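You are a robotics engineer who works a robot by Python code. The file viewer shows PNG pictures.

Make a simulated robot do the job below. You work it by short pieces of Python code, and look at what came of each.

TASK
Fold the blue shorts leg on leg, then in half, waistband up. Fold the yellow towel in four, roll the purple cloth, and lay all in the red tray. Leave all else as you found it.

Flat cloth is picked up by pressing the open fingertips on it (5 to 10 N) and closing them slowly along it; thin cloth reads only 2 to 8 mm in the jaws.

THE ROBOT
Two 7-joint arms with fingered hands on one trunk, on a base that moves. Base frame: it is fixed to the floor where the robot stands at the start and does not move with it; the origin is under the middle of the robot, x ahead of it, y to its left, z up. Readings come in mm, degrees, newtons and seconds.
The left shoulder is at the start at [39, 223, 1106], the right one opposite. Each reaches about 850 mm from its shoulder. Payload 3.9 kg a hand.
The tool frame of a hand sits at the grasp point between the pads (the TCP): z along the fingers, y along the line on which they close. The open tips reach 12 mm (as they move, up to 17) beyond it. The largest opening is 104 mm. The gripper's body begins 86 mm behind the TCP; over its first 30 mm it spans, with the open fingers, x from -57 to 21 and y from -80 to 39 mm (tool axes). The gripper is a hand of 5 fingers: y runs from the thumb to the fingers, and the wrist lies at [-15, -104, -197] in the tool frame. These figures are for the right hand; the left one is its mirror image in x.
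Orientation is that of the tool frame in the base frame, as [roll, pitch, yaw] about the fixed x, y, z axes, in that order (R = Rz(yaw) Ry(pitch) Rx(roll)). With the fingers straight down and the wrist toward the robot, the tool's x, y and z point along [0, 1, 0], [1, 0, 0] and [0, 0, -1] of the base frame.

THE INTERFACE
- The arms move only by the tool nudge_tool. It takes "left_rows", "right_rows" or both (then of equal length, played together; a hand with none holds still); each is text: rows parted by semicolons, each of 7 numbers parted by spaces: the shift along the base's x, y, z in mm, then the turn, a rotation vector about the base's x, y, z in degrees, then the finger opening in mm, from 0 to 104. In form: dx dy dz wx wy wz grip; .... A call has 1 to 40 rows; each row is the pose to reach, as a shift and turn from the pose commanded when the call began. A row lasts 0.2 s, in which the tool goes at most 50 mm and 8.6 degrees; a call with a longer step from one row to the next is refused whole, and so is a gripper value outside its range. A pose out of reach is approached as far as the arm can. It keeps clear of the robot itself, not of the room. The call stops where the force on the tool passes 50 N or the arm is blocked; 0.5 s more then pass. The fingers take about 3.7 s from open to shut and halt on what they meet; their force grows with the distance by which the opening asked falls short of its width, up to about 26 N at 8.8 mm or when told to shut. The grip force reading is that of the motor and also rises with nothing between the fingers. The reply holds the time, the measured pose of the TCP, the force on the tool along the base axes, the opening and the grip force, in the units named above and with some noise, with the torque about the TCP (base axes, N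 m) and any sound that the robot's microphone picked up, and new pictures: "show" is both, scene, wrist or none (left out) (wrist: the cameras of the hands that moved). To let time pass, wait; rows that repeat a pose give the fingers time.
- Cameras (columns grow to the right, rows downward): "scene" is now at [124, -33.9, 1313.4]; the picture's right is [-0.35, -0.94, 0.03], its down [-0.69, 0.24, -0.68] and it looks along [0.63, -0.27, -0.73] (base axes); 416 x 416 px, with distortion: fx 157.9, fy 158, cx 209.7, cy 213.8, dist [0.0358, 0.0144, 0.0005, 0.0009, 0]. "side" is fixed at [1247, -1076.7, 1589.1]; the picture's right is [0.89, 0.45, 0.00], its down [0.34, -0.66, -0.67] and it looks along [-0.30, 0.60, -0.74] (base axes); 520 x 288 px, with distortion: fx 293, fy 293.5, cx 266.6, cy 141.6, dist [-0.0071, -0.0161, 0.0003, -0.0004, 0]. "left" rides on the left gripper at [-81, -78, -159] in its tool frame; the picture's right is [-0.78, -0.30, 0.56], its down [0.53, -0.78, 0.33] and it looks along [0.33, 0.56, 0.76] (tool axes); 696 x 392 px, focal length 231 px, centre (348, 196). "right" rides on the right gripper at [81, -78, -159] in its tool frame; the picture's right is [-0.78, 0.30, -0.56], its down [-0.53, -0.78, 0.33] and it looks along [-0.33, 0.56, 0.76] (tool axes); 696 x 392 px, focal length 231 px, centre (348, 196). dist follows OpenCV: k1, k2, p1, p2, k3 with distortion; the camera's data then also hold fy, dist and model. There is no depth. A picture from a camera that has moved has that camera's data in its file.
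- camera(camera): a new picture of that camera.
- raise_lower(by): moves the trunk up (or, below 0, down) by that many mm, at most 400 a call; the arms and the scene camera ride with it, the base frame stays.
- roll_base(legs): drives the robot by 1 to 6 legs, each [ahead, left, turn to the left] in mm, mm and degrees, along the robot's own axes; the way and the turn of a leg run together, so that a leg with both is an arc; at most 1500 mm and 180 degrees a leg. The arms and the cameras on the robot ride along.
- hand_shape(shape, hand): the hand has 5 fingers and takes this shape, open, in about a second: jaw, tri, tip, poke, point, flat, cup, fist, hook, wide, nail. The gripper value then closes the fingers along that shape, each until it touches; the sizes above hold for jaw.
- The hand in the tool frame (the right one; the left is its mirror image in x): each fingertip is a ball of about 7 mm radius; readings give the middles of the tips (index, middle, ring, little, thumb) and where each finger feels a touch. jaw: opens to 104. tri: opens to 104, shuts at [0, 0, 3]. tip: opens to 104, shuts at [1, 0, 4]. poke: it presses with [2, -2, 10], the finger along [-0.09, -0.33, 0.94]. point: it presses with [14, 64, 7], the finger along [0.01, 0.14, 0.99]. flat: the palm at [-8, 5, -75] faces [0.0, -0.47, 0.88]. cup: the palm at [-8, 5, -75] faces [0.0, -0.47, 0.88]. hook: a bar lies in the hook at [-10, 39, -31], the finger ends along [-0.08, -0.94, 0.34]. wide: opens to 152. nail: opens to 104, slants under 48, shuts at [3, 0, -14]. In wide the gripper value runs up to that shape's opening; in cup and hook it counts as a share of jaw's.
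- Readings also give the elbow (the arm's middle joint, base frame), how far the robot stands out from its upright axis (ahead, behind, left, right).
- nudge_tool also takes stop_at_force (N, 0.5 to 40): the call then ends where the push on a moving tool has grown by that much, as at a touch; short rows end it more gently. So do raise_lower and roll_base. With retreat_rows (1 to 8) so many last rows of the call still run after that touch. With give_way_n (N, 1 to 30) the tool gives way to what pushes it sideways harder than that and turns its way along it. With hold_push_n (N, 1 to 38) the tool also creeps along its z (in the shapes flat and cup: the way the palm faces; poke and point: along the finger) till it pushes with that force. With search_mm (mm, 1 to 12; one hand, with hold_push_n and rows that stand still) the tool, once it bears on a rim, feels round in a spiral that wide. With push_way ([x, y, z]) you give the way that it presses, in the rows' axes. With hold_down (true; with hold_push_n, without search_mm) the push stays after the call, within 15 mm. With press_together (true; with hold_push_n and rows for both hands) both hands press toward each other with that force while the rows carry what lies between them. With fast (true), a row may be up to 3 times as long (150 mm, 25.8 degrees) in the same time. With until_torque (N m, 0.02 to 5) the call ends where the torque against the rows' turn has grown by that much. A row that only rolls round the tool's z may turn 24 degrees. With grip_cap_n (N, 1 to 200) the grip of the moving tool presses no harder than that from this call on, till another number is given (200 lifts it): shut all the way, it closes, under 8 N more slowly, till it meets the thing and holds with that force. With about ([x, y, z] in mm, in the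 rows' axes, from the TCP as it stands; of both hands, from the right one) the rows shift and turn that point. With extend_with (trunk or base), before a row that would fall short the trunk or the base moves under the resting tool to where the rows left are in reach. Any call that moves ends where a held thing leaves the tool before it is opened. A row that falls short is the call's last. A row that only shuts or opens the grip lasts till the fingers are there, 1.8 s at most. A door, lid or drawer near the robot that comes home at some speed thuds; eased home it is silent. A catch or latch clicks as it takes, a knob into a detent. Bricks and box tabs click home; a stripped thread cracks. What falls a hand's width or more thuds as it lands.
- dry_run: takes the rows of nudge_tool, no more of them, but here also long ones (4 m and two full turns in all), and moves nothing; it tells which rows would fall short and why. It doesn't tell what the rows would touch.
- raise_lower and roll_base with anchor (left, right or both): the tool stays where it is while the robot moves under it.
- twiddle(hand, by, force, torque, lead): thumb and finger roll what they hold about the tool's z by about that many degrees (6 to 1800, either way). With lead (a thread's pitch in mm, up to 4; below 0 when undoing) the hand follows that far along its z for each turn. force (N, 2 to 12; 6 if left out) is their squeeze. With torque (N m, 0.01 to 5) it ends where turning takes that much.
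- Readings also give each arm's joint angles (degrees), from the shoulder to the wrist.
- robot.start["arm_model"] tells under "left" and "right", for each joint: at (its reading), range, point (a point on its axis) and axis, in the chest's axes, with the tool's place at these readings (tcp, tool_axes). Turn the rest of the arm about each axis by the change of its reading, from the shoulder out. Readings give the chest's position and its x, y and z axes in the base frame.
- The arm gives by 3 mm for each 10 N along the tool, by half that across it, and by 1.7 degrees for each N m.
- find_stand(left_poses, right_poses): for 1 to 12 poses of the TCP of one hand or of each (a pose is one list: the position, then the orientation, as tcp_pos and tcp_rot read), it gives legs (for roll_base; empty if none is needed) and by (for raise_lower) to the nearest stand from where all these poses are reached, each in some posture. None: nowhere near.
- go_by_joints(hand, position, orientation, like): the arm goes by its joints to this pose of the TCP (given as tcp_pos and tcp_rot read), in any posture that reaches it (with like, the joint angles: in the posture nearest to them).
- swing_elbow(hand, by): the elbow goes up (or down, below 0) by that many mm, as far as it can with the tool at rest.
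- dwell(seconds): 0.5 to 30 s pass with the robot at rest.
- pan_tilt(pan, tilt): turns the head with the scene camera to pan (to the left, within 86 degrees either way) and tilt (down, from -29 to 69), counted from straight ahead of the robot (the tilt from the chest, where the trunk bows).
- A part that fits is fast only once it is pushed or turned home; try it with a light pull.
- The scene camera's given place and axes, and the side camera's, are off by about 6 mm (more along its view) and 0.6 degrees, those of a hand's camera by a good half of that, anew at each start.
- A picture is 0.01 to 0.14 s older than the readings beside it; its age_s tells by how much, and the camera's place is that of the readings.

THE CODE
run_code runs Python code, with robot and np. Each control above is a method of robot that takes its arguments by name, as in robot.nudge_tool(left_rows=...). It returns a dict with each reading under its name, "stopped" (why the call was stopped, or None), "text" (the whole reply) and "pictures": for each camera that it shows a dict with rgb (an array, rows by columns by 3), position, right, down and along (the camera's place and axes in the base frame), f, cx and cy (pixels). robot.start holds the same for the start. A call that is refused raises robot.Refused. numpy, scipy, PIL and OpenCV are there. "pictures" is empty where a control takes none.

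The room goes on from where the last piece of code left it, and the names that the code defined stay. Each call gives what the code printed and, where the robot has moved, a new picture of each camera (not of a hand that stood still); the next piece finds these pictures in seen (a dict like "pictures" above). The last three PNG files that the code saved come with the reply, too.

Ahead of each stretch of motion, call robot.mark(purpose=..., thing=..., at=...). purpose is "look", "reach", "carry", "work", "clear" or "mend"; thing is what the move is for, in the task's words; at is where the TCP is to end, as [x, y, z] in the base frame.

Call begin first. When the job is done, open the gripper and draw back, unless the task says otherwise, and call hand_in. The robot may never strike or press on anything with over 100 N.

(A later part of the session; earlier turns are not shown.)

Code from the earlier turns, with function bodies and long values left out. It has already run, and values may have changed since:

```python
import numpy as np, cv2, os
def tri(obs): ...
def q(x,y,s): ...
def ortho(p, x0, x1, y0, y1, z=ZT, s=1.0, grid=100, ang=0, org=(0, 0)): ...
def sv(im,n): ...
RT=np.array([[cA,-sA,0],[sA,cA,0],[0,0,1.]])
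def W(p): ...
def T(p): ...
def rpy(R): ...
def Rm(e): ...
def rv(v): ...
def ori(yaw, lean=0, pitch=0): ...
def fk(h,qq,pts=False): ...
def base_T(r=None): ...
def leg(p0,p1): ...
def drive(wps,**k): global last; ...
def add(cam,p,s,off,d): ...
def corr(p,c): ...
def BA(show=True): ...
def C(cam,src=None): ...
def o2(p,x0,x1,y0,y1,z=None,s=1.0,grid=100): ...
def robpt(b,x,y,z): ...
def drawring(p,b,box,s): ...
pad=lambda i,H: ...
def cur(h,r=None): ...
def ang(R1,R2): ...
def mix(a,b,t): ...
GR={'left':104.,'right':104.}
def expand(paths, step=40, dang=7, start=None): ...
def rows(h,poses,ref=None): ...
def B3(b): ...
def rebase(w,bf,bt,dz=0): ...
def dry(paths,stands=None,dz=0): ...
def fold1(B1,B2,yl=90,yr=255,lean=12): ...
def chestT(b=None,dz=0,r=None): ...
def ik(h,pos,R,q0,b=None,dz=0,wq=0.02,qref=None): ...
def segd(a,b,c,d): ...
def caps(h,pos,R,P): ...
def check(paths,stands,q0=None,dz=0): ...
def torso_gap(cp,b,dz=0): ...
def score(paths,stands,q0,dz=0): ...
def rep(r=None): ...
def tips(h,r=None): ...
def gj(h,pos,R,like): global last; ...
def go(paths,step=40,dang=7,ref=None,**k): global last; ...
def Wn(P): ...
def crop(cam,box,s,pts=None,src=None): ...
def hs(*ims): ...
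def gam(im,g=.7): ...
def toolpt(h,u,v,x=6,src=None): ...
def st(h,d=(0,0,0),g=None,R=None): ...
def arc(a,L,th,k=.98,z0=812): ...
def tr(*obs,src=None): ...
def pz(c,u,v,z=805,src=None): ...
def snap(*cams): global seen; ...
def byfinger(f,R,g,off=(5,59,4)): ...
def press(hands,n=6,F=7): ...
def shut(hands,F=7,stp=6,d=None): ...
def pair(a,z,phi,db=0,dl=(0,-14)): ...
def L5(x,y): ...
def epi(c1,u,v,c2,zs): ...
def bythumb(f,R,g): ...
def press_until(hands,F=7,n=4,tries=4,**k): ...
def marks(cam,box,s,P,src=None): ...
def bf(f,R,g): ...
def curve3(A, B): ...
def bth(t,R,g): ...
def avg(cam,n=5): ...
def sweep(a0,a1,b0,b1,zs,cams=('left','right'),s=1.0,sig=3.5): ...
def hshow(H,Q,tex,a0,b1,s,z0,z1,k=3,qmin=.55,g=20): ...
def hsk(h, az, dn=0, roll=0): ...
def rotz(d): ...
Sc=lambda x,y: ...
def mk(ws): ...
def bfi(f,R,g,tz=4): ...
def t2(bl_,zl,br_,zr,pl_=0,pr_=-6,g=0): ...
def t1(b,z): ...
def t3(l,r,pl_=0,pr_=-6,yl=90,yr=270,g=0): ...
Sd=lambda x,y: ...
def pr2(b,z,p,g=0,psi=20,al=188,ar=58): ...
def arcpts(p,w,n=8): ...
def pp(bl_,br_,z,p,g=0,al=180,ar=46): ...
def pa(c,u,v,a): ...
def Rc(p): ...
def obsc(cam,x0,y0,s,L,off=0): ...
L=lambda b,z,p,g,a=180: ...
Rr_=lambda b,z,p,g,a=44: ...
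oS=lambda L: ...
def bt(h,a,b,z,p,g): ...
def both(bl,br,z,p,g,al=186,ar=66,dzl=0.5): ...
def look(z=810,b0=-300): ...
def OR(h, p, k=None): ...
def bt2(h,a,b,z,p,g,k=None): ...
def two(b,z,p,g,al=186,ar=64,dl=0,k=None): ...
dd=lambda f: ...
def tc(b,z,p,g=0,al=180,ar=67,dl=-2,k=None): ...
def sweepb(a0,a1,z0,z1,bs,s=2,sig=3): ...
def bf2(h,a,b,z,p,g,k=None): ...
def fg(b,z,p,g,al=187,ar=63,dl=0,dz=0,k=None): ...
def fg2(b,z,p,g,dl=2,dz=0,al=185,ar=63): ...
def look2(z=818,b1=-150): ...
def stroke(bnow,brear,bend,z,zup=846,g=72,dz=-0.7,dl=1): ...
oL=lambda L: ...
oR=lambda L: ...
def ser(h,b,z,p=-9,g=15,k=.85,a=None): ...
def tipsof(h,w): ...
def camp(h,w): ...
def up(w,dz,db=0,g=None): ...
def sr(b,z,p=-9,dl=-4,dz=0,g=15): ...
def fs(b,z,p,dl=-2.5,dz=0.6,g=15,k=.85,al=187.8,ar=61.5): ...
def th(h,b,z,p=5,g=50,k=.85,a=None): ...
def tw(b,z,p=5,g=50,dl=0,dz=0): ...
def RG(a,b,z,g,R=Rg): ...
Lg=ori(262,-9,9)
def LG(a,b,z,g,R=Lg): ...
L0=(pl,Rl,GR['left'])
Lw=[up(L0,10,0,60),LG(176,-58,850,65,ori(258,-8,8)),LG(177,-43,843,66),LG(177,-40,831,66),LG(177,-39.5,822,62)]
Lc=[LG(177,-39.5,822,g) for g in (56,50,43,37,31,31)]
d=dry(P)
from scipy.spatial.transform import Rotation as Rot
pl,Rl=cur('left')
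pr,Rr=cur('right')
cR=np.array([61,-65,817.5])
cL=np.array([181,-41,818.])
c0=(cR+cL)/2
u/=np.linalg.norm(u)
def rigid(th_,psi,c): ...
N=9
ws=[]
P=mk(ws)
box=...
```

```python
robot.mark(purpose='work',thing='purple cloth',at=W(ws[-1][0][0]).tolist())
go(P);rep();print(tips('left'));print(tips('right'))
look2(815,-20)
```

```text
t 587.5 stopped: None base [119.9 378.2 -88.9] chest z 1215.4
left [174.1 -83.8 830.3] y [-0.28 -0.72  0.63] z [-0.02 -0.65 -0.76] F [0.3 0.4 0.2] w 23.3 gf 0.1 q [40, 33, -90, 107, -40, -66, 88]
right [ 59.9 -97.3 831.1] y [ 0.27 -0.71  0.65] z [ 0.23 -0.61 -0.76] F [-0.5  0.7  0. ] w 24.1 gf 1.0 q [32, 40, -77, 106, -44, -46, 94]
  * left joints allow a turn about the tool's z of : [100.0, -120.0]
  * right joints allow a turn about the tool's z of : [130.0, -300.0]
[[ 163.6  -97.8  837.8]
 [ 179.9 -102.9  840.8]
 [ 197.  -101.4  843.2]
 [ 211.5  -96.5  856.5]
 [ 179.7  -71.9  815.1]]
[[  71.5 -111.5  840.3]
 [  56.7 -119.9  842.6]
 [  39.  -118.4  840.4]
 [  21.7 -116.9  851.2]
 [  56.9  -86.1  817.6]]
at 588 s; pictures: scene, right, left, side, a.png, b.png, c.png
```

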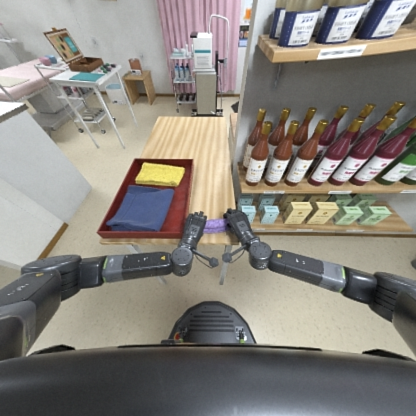

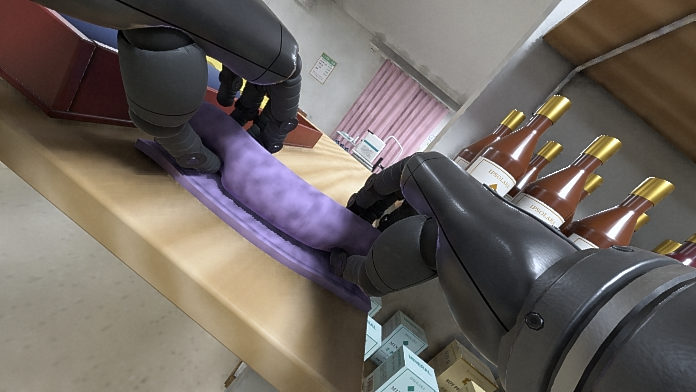

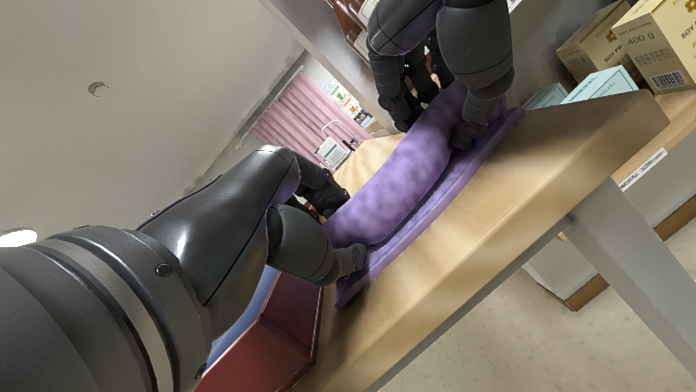

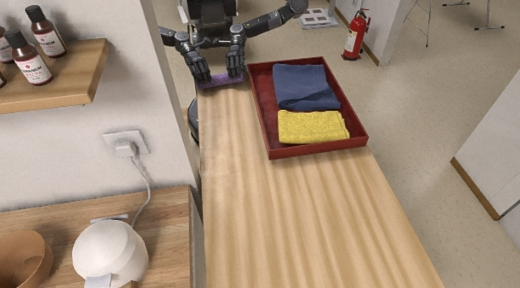

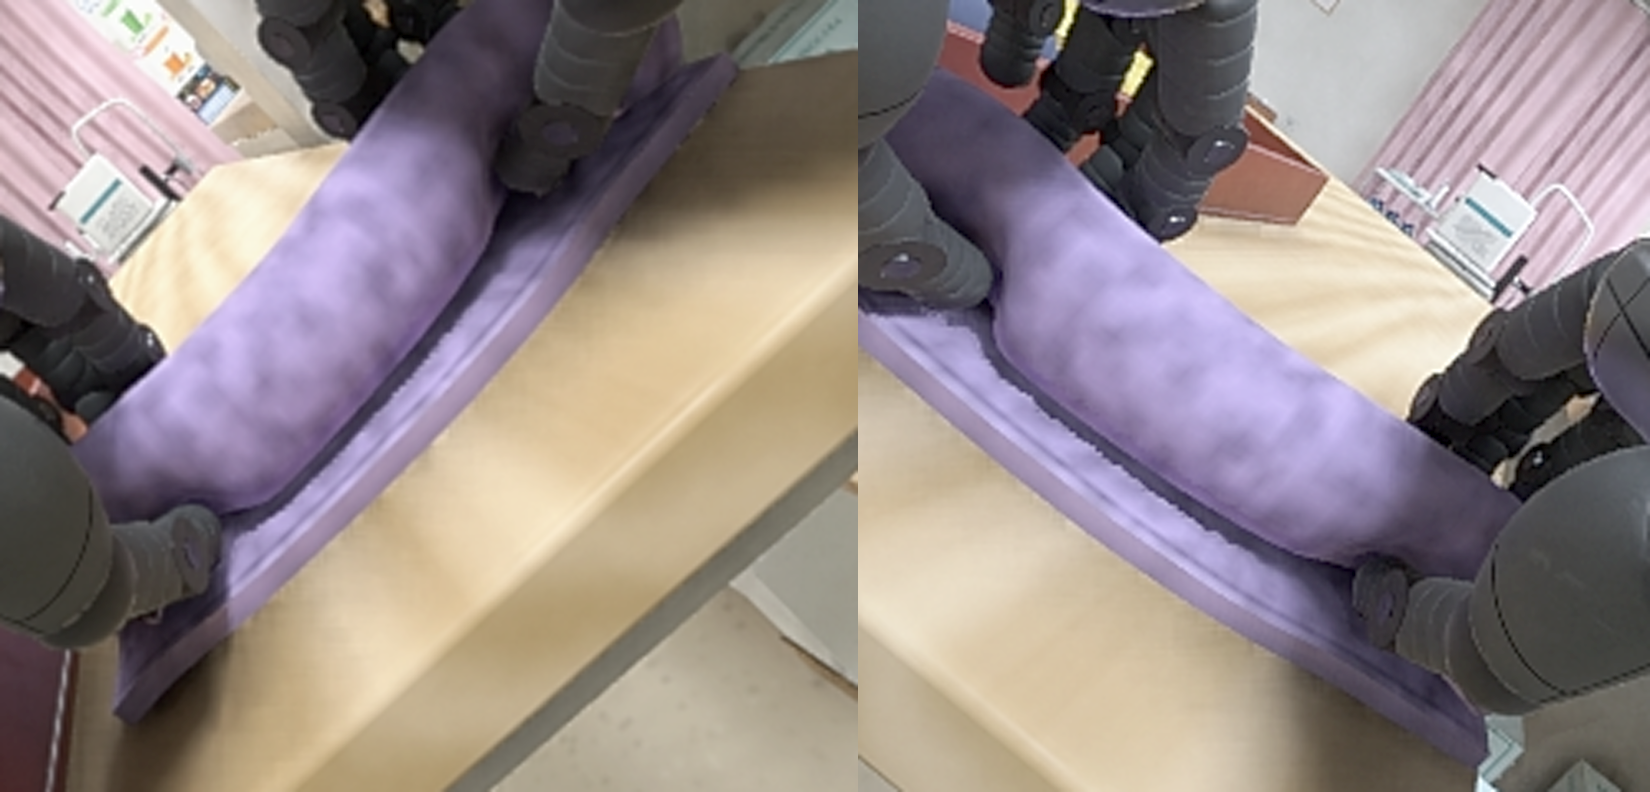

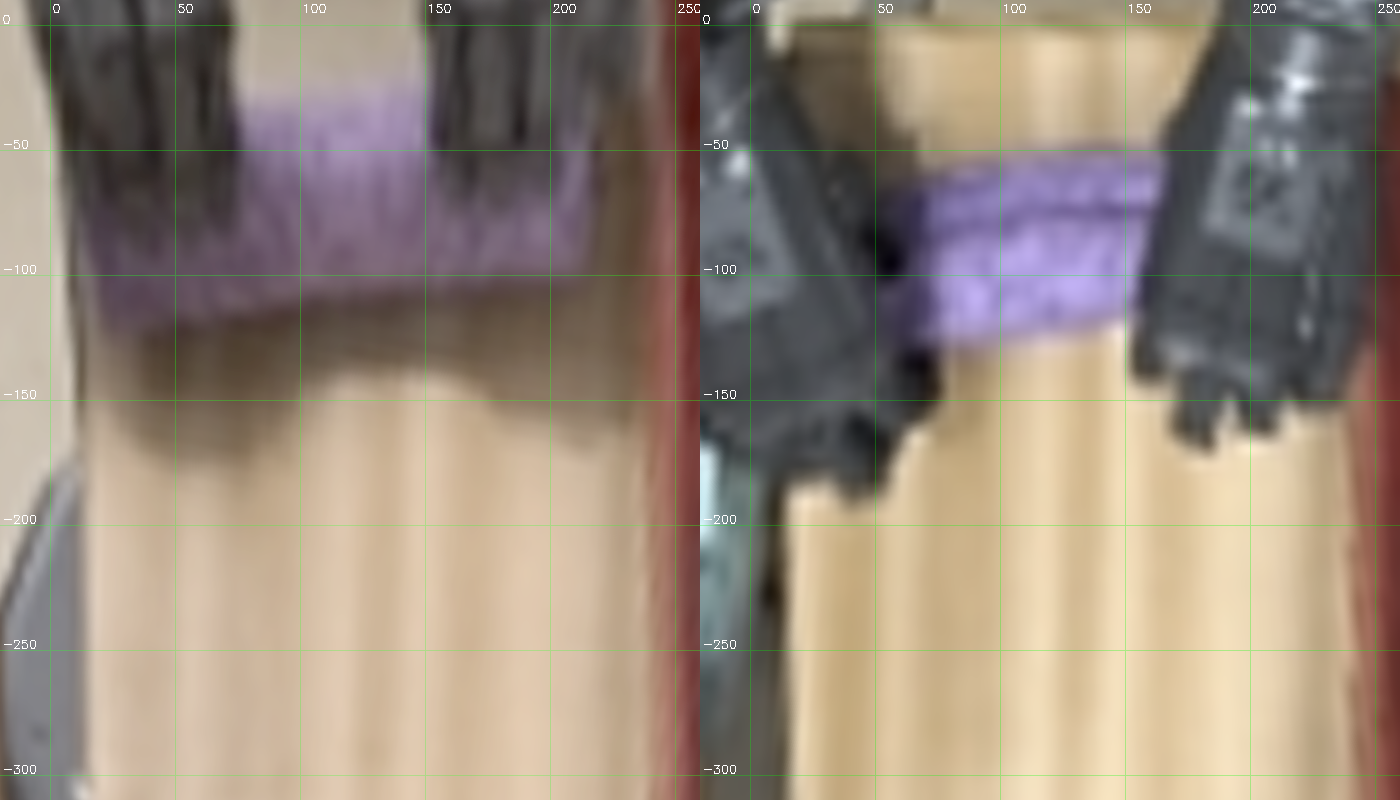

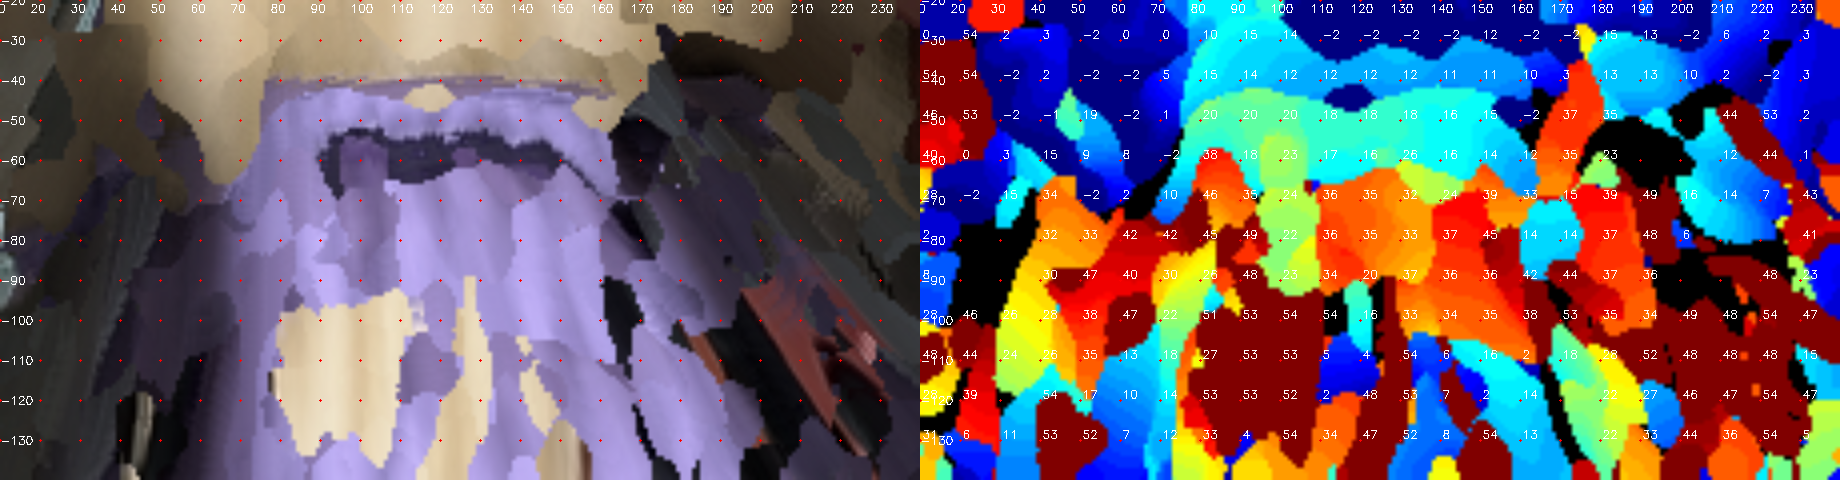

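```python
def lp(x,y): return (300+x/3.3,90+y/3.3)
def rp(x,y): return (180+(x-858)/3.3,80+y/3.3)
for x,y in [(128,724),(260,625),(400,490),(540,330),(650,190),(737,75)]:
    print('L bottom edge',pz('left',*lp(x,y),800))
for x,y in [(860,425),(1000,520),(1150,600),(1300,680),(1480,768)]:
    print('R bottom edge',pz('right',*rp(x,y),800))
sv(hs(gam(crop('side',(185,50,265,110),10),.7),crop('scene',(185,200,250,245),13)),'a.png')
```

```text
L bottom edge [221.1 -63.4 800. ]
L bottom edge [176.7 -54.1 800. ]
L bottom edge [133.  -54.4 800. ]
L bottom edge [ 87.2 -62.3 800. ]
L bottom edge [ 46.9 -73.3 800. ]
L bottom edge [ 11.7 -84.  800. ]
R bottom edge [153.4 -37.7 800. ]
R bottom edge [123.3 -42.3 800. ]
R bottom edge [ 92.3 -52.7 800. ]
R bottom edge [ 57.1 -64.4 800. ]
R bottom edge [  8.  -83.6 800. ]
at 588 s; pictures: a.png
```

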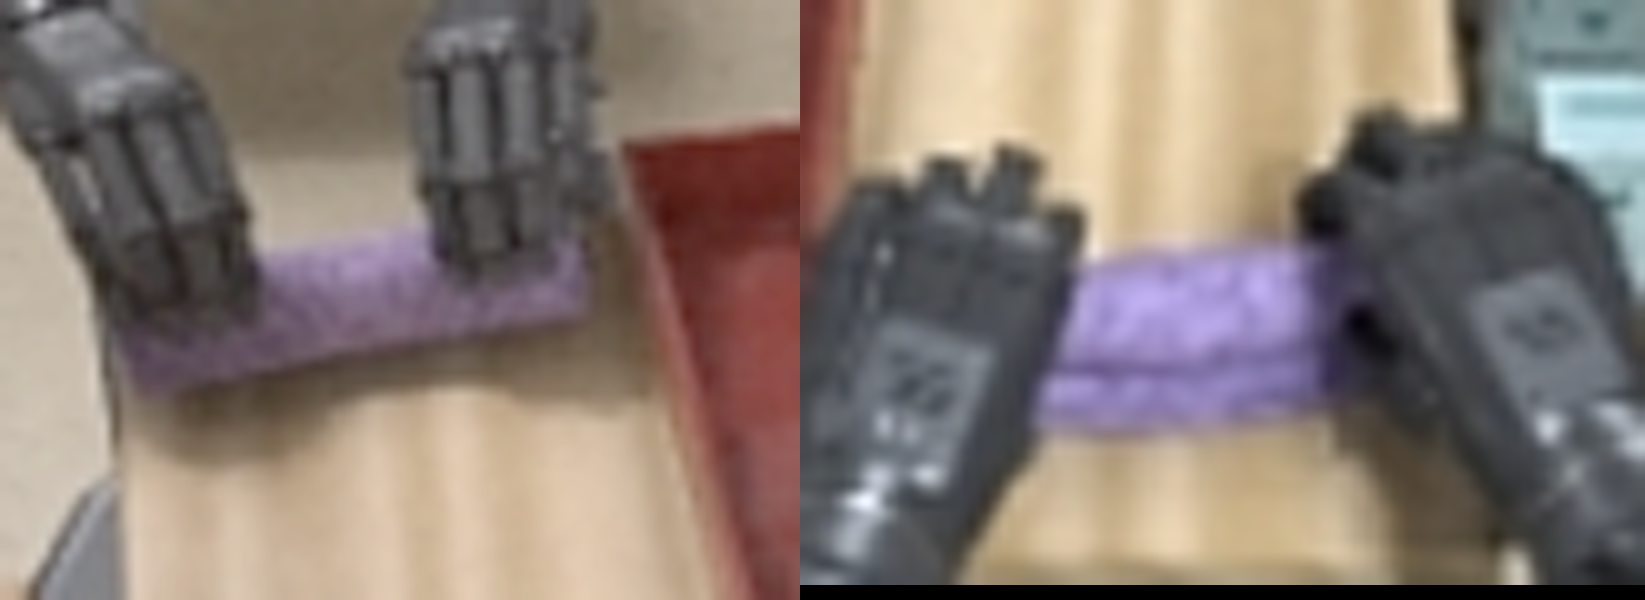

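```python
pl,Rl=cur('left')
def bth(a,b,z,R,g): return (np.array([a,b,z],float)+R[:,1]*(g/2+7.5)-R[:,2]*3.2,R,g)
Rm=ori(275,-3,9)
def mixR(A_,B_,s): return Rot.from_rotvec(s*Rot.from_matrix(B_@A_.T).as_rotvec()).as_matrix()@A_
Lw=[bth(180,-69,815.5,Rl,37),bth(180,-65,816,Rl,43),bth(180,-61,817,Rl,49),bth(179,-56,821,mixR(Rl,Rm,.08),55),bth(176,-51,832,mixR(Rl,Rm,.2),61),bth(168,-48,846,mixR(Rl,Rm,.35),66),
    bth(152,-48,858,mixR(Rl,Rm,.55),70),bth(134,-50,862,mixR(Rl,Rm,.78),70),(np.array([121,-92,853.]),Rm,70)]
for w in Lw: print(w[0].round(),tipsof('left',w)[[0,1,3,4]].tolist(),camp('left',w).round())
P={'left':Lw};print(dry(P))
print(dry({'left':Lw+[(np.array([121,-92,822.]),Rm,62)]}))
```

```text
[173. -86. 834.] [[160.0, -105.3, 846.7], [176.3, -109.4, 849.1], [206.0, -106.5, 868.5], [180.0, -69.0, 815.5]] [120.  93. 892.]
[172. -84. 837.] [[158.4, -105.6, 851.0], [174.7, -109.8, 853.4], [204.3, -106.9, 872.8], [180.0, -65.0, 816.0]] [119.  95. 895.]
[171. -82. 840.] [[156.7, -106.0, 855.8], [173.0, -110.1, 858.1], [202.7, -107.2, 877.6], [180.0, -61.0, 817.0]] [119.  96. 897.]
[170. -81. 844.] [[155.9, -108.8, 860.3], [172.4, -112.7, 862.2], [202.2, -110.3, 881.5], [179.0, -56.0, 821.0]] [114.  91. 915.]
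[168. -81. 854.] [[154.6, -113.6, 868.9], [171.2, -116.9, 870.2], [201.2, -115.3, 889.1], [176.0, -51.0, 832.0]] [106.  80. 943.]
[162. -83. 865.] [[149.9, -120.4, 876.7], [166.7, -123.0, 877.3], [197.1, -122.3, 895.7], [168.0, -48.0, 846.0]] [ 94.  62. 975.]
[149. -88. 871.] [[139.4, -129.6, 877.0], [156.4, -131.0, 876.7], [187.3, -131.3, 894.3], [152.0, -48.0, 858.0]] [  75.   30. 1007.]
[134. -92. 867.] [[128.4, -134.5, 864.6], [145.4, -134.4, 863.6], [176.9, -135.7, 880.0], [134.0, -50.0, 862.0]] [  58.   -9. 1025.]
[121. -92. 853.] [[118.1, -133.3, 843.0], [134.9, -131.7, 841.6], [167.1, -133.6, 856.8], [117.5, -49.7, 856.5]] [  45.  -46. 1026.]
Traceback (most recent call last):
  File "code254", line 8, in <module>
    P={'left':Lw};print(dry(P))
                        ~~~^^^
  File "code13", line 38, in dry
    k[h+'_rows']=rows(h,ws)
                 ~~~~^^^^^^
  File "code13", line 24, in rows
    p0,R0=ref or cur(h);o=[]
                 ~~~^^^
  File "code13", line 4, in cur
    r=r or last; return T(r[h+'_tcp_pos']),RT.T@Rm(r[h+'_tcp_rot'])
                                                ~~^^^^^^^^^^^^^^^^^
TypeError: 'numpy.ndarray' object is not callable
at 588 s; pictures: none, as the robot has not moved
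```

```python
Rmid=ori(275,-3,9)
def Rm(e): return Rot.from_euler('xyz',e,degrees=True).as_matrix()
rep()
P={'left':Lw};d=dry(P);print(d)
d2=dry({'left':Lw+[(np.array([121,-92,822.]),Rmid,62)]});print(d2)
```

```text
t 587.5 stopped: None base [119.9 378.2 -88.9] chest z 1215.4
left [174.1 -83.8 830.3] y [-0.28 -0.72  0.63] z [-0.02 -0.65 -0.76] F [0.3 0.4 0.2] w 23.3 gf 0.1 q [40, 33, -90, 107, -40, -66, 88]
right [ 59.9 -97.3 831.1] y [ 0.27 -0.71  0.65] z [ 0.23 -0.61 -0.76] F [-0.5  0.7  0. ] w 24.1 gf 1.0 q [32, 40, -77, 106, -44, -46, 94]
  * left joints allow a turn about the tool's z of : [100.0, -120.0]
  * right joints allow a turn about the tool's z of : [130.0, -300.0]
every row is in reach
every row is in reach
at 588 s; pictures: scene, side
```

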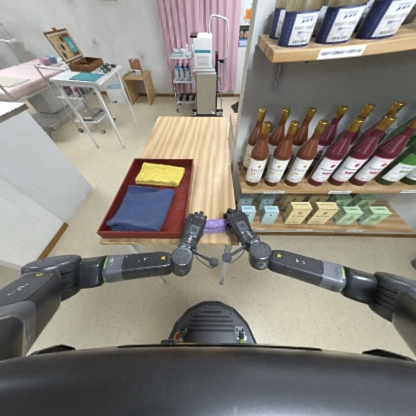

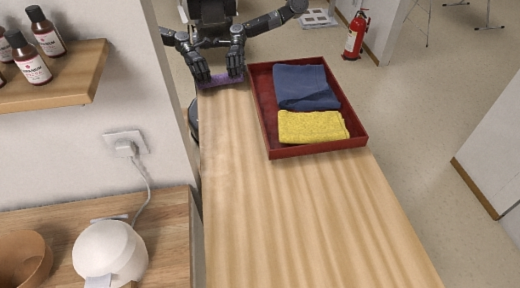

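```python
robot.mark(purpose='reach',thing='purple cloth',at=W([121,-92,822]).tolist())
go(P);rep();print(tips('left'));print(tips('right'))
avg('left',3);avg('right',3);avg('side',4);avg('scene',4)
sv(hs(gam(o2(C('left'),-10,250,-160,0,820,3,20),.8),gam(crop('right',(100,60,420,340),2.2),0.7)),'a.png')
sv(hs(gam(o2(C('side'),-20,260,-200,10,818,2.5,50),.7),o2(C('scene'),-20,260,-200,10,818,2.5,50)),'b.png')
```

```text
t 590.6 stopped: None base [119.9 378.2 -88.9] chest z 1216.0
left [120.2 -92.3 852.8] y [ 0.08 -0.98 -0.16] z [-0.06  0.15 -0.99] F [0.3 0.1 0. ] w 72.2 gf 0.0 q [52, 14, -68, 94, 27, -89, 71]
right [ 59.5 -97.9 830.8] y [ 0.27 -0.71  0.65] z [ 0.23 -0.61 -0.76] F [-0.4  0.8  0. ] w 24.1 gf 0.6 q [32, 40, -77, 106, -44, -46, 94]
  * left joints allow a turn about the tool's z of : [150.0, -110.0]
[[ 117.3 -134.   842.2]
 [ 134.3 -132.1  841.4]
 [ 151.6 -132.1  844.8]
 [ 167.8 -133.3  856.7]
 [ 116.8  -49.3  856.4]]
[[  71.2 -112.1  840. ]
 [  56.4 -120.5  842.2]
 [  38.6 -119.   840. ]
 [  21.3 -117.6  850.9]
 [  56.6  -86.7  817.3]]
at 591 s; pictures: scene, left, side, a.png, b.png
```

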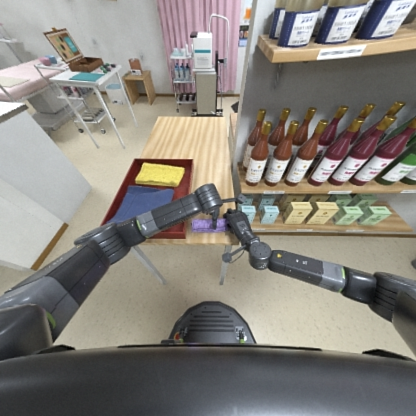

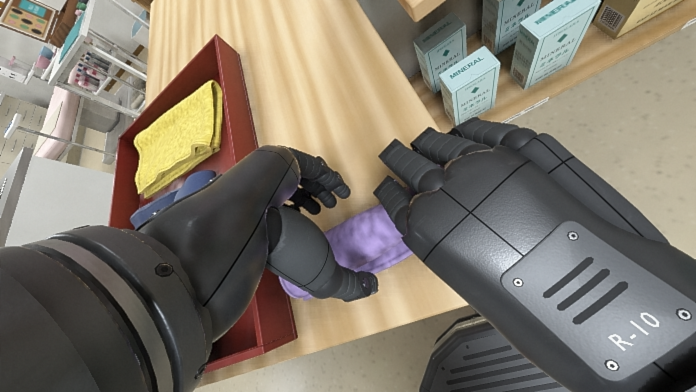

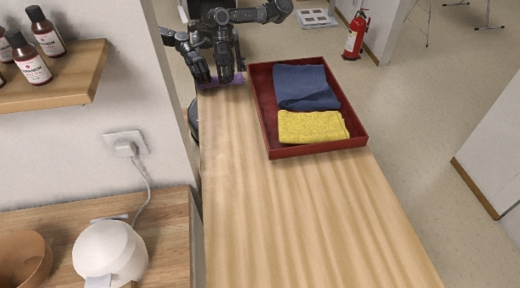

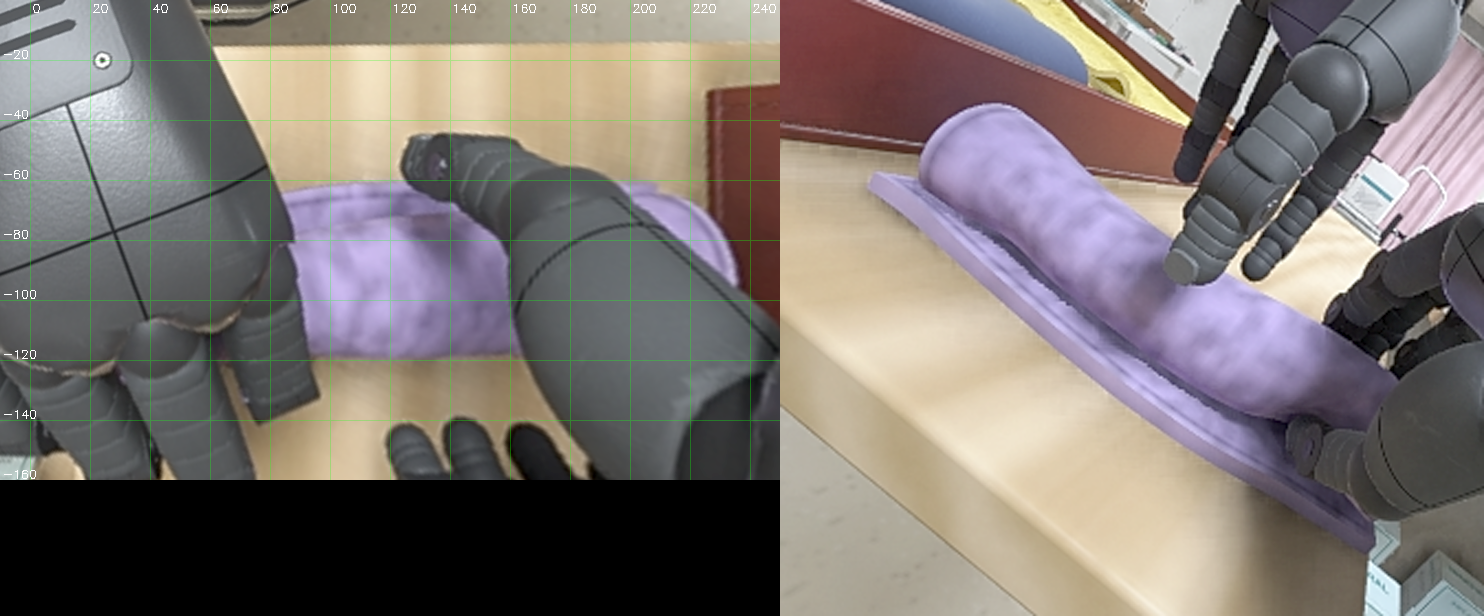

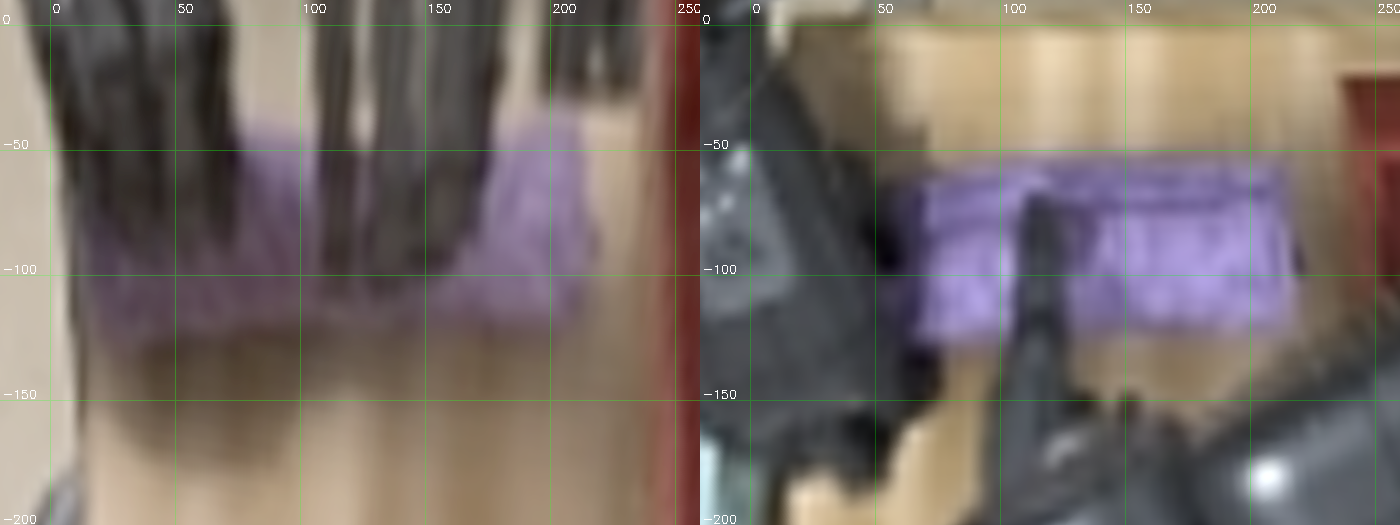

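```python
Rmid=ori(273,-2,9)
def LM(z,g): return (np.array([120,-95.5,z],float),Rmid,g)
Lw=[LM(840,68),LM(829,66),LM(821.5,62)]+[LM(821.5,g) for g in (56,50,43,37,32,29,29)]
print(tipsof('left',Lw[2]));print(tipsof('left',Lw[-1]))
P={'left':Lw};d=dry(P);print(d)
if 'every row' in d:
    robot.mark(purpose='reach',thing='purple cloth',at=W([120,-95.5,821.5]).tolist())
    go(P);rep();print(tips('left'));print(tips('right'))
    avg('left',3);avg('right',3);avg('side',4);avg('scene',4)
    sv(hs(gam(o2(C('left'),-10,250,-160,0,820,3,20),.8),gam(crop('right',(100,60,420,340),2.2),0.7)),'a.png')
    sv(hs(gam(o2(C('side'),-20,260,-200,10,818,2.5,50),.7),o2(C('scene'),-20,260,-200,10,818,2.5,50)),'b.png')
```

```text
[[ 115.6 -132.7  812. ]
 [ 132.6 -131.8  810.9]
 [ 149.  -132.6  814.5]
 [ 164.3 -134.8  826.6]
 [ 118.1  -57.   824.4]]
[[ 114.8 -116.4  814.6]
 [ 131.8 -115.5  813.5]
 [ 148.3 -116.3  817. ]
 [ 163.6 -118.5  829.2]
 [ 118.8  -73.3  821.8]]
every row is in reach
t 594.4 stopped: None base [119.9 378.2 -88.9] chest z 1216.0
left [120.3 -95.8 821.9] y [ 0.06 -0.99 -0.15] z [-0.05  0.15 -0.99] F [-0.1 -0.2  0.8] w 24.1 gf 2.1 q [50, 14, -70, 90, 25, -84, 69]
right [ 59.6 -97.7 830.9] y [ 0.27 -0.71  0.65] z [ 0.23 -0.61 -0.76] F [-0.4  0.8  0. ] w 24.1 gf 0.2 q [32, 40, -77, 106, -44, -46, 94]
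  * left_mean force : [-0.04, 0.09, 0.48]
  * right_mean force : [-0.87, 0.37, 0.02]
  * left joints allow a turn about the tool's z of : [130.0, -100.0]
[[ 114.6 -112.7  815.6]
 [ 132.2 -116.5  814.7]
 [ 149.  -111.   818.3]
 [ 163.7 -112.6  828.8]
 [ 117.6  -80.8  822.1]]
[[  71.2 -111.9  840.1]
 [  56.4 -120.3  842.4]
 [  38.7 -118.8  840.2]
 [  21.4 -117.3  851. ]
 [  56.6  -86.5  817.4]]
at 594 s; pictures: scene, left, side, a.png, b.png
```

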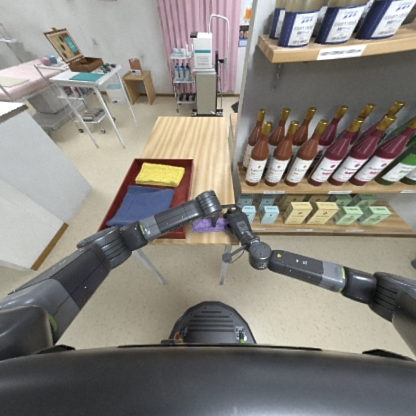

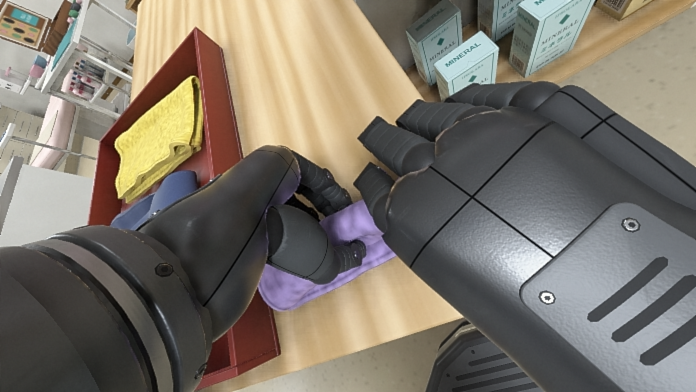

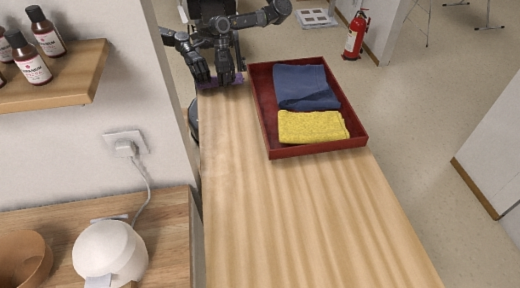

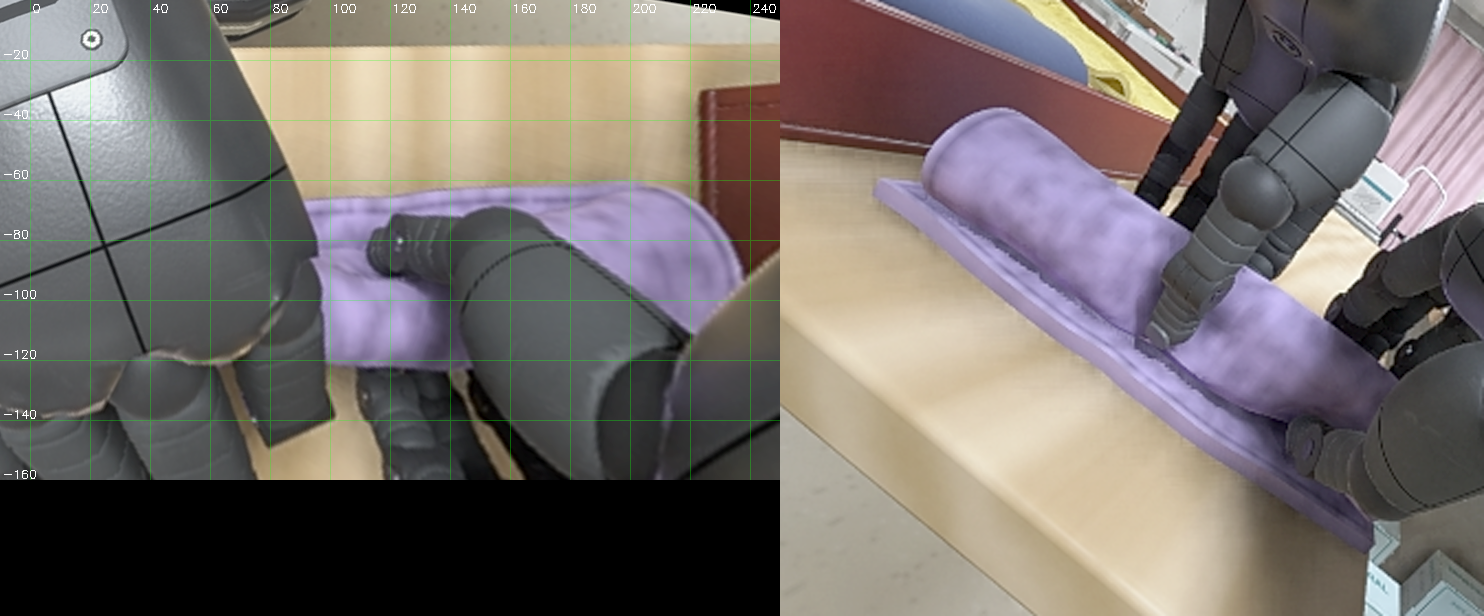

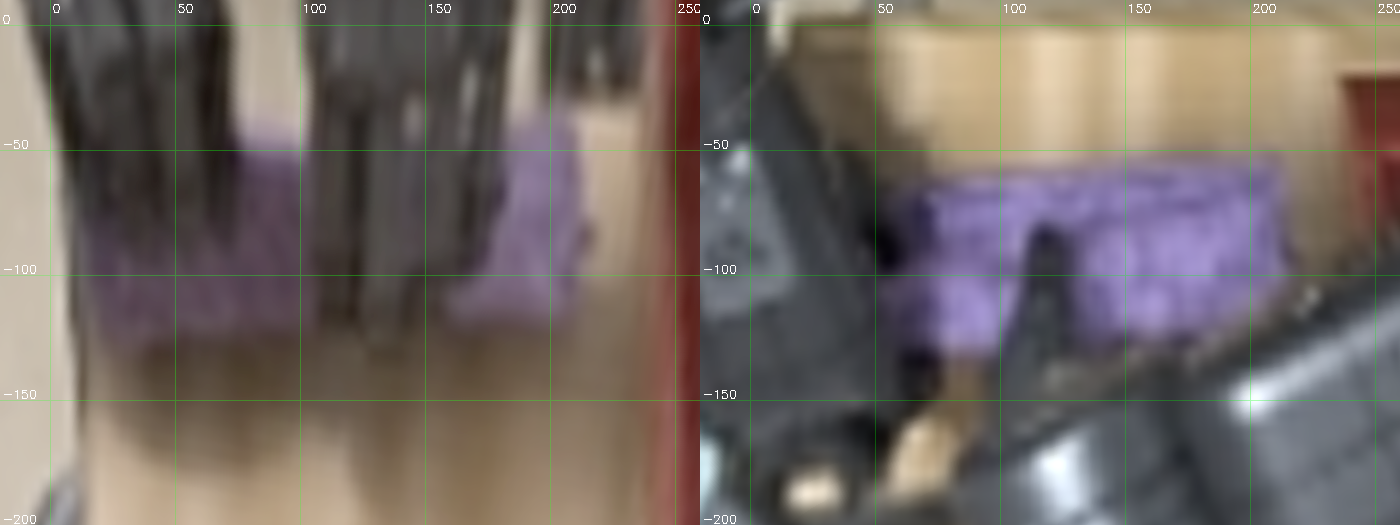

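```python
pr,Rr=cur('right');pl,Rl=cur('left')
Rw=[bth(56,-82,817,Rr,37),bth(55,-78,817,Rr,43),bth(54,-73,817.5,Rr,49),bth(52,-64,819,Rr,55),bth(46,-45,820,Rr,58),bth(30,-15,822,Rr,58),bth(5,20,830,Rr,58),bth(-25,55,850,Rr,58),bth(-55,85,875,Rr,58)]
for w in Rw[::2]: print(w[0].round(),tipsof('right',w)[[0,1,3,4]].tolist(),camp('right',w).round())
print(dry({'right':Rw}))
def LC(a,b,z,yaw,p,g=29,lean=0): return (np.array([a,b,z],float),ori(yaw,lean,p),g)
Lw=[LC(121,-97,835,272,8,lean=-2),LC(124,-101,860,268,7,lean=-1),LC(135,-108,888,260,6),LC(160,-120,910,247,5),LC(200,-135,920,230,5),LC(250,-150,920,211,5),LC(300,-162,915,193,5),LC(335,-166,905,181,5)]
Lend=[LC(335,-166,875,181,5),LC(305,-166,838,181,-5),LC(285,-166,832,181,-33),LC(300,-166,845,181,-25),LC(330,-150,920,185,-20)]
print(dry({'left':Lw+Lend,'right':[Rw[-1]]*13}))
fsr=robot.find_stand(left_poses=[list(W(w[0]))+list(Rot.from_matrix(RT@w[1]).as_euler('xyz',degrees=True)) for w in [Lw[-1]]+Lend])
print(fsr['text'])
```

```text
[ 62. -98. 836.] [[75.9, -116.7, 850.0], [60.1, -123.1, 849.7], [27.8, -125.1, 864.3], [56.0, -82.0, 817.0]] [ 80.  82. 906.]
[ 62. -94. 841.] [[77.2, -116.3, 858.3], [61.4, -122.6, 858.0], [29.0, -124.6, 872.6], [54.0, -73.0, 817.5]] [ 80.  87. 911.]
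[ 55. -69. 846.] [[71.6, -94.6, 866.6], [55.9, -101.0, 866.3], [23.5, -103.0, 880.9], [46.0, -45.0, 820.0]] [ 73. 112. 916.]
[ 14.  -4. 856.] [[30.6, -29.6, 876.6], [14.9, -36.0, 876.3], [-17.5, -38.0, 890.9], [5.0, 20.0, 830.0]] [ 32. 177. 926.]
[-46.  61. 901.] [[-29.4, 35.4, 921.6], [-45.1, 29.0, 921.3], [-77.5, 27.0, 935.9], [-55.0, 85.0, 875.0]] [-28. 242. 971.]
every row is in reach
every row is in reach
legs: []
by: -200.0
at 594 s; pictures: scene, side
```

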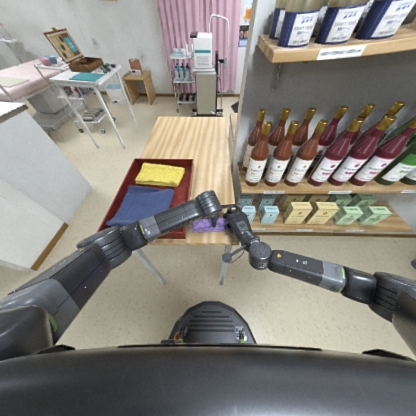

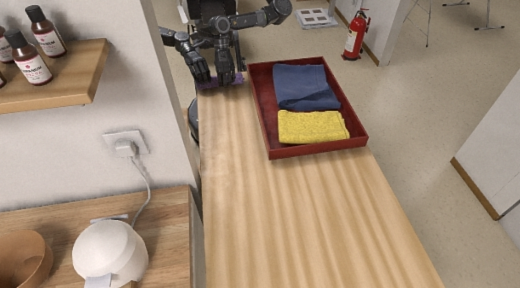

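```python
robot.mark(purpose='clear',thing='purple cloth',at=W(Rw[-1][0]).tolist())
go({'right':Rw})
robot.mark(purpose='carry',thing='purple cloth',at=W([285,-163,832]).tolist())
go({'left':Lw[:3]},step=20);rep();print(tips('left'))
avg('left',3);avg('right',3);avg('side',4);avg('scene',4)
sv(hs(gam(crop('left',(220,130,460,370),3),.8),gam(crop('right',(100,0,460,300),2.4),0.7)),'a.png')
sv(hs(gam(crop('side',(185,30,265,100),10),.7),crop('scene',(175,185,255,245),11)),'b.png')
```

```text
t 600.3 stopped: None base [119.9 378.2 -88.9] chest z 1215.4
left [ 134.8 -108.7  886. ] y [-0.17 -0.98 -0.1 ] z [ 0.02  0.1  -0.99] F [ 0.3  0.2 -0.2] w 20.0 gf 0.3 q [57, 18, -68, 96, 32, -84, 56]
right [-46.3  60.9 901. ] y [ 0.27 -0.71  0.65] z [ 0.23 -0.61 -0.76] F [-0.5  1.  -0.2] w 56.2 gf 0.0 q [16, 71, -78, 139, -60, -55, 103]
  * left joints allow a turn about the tool's z of : [130.0, -120.0]
[[ 126.2 -123.   880.8]
 [ 142.2 -129.1  880.2]
 [ 160.4 -124.   883.3]
 [ 173.1 -131.7  896.8]
 [ 138.6  -92.3  885.2]]
at 601 s; pictures: scene, right, left, side, a.png, b.png
```

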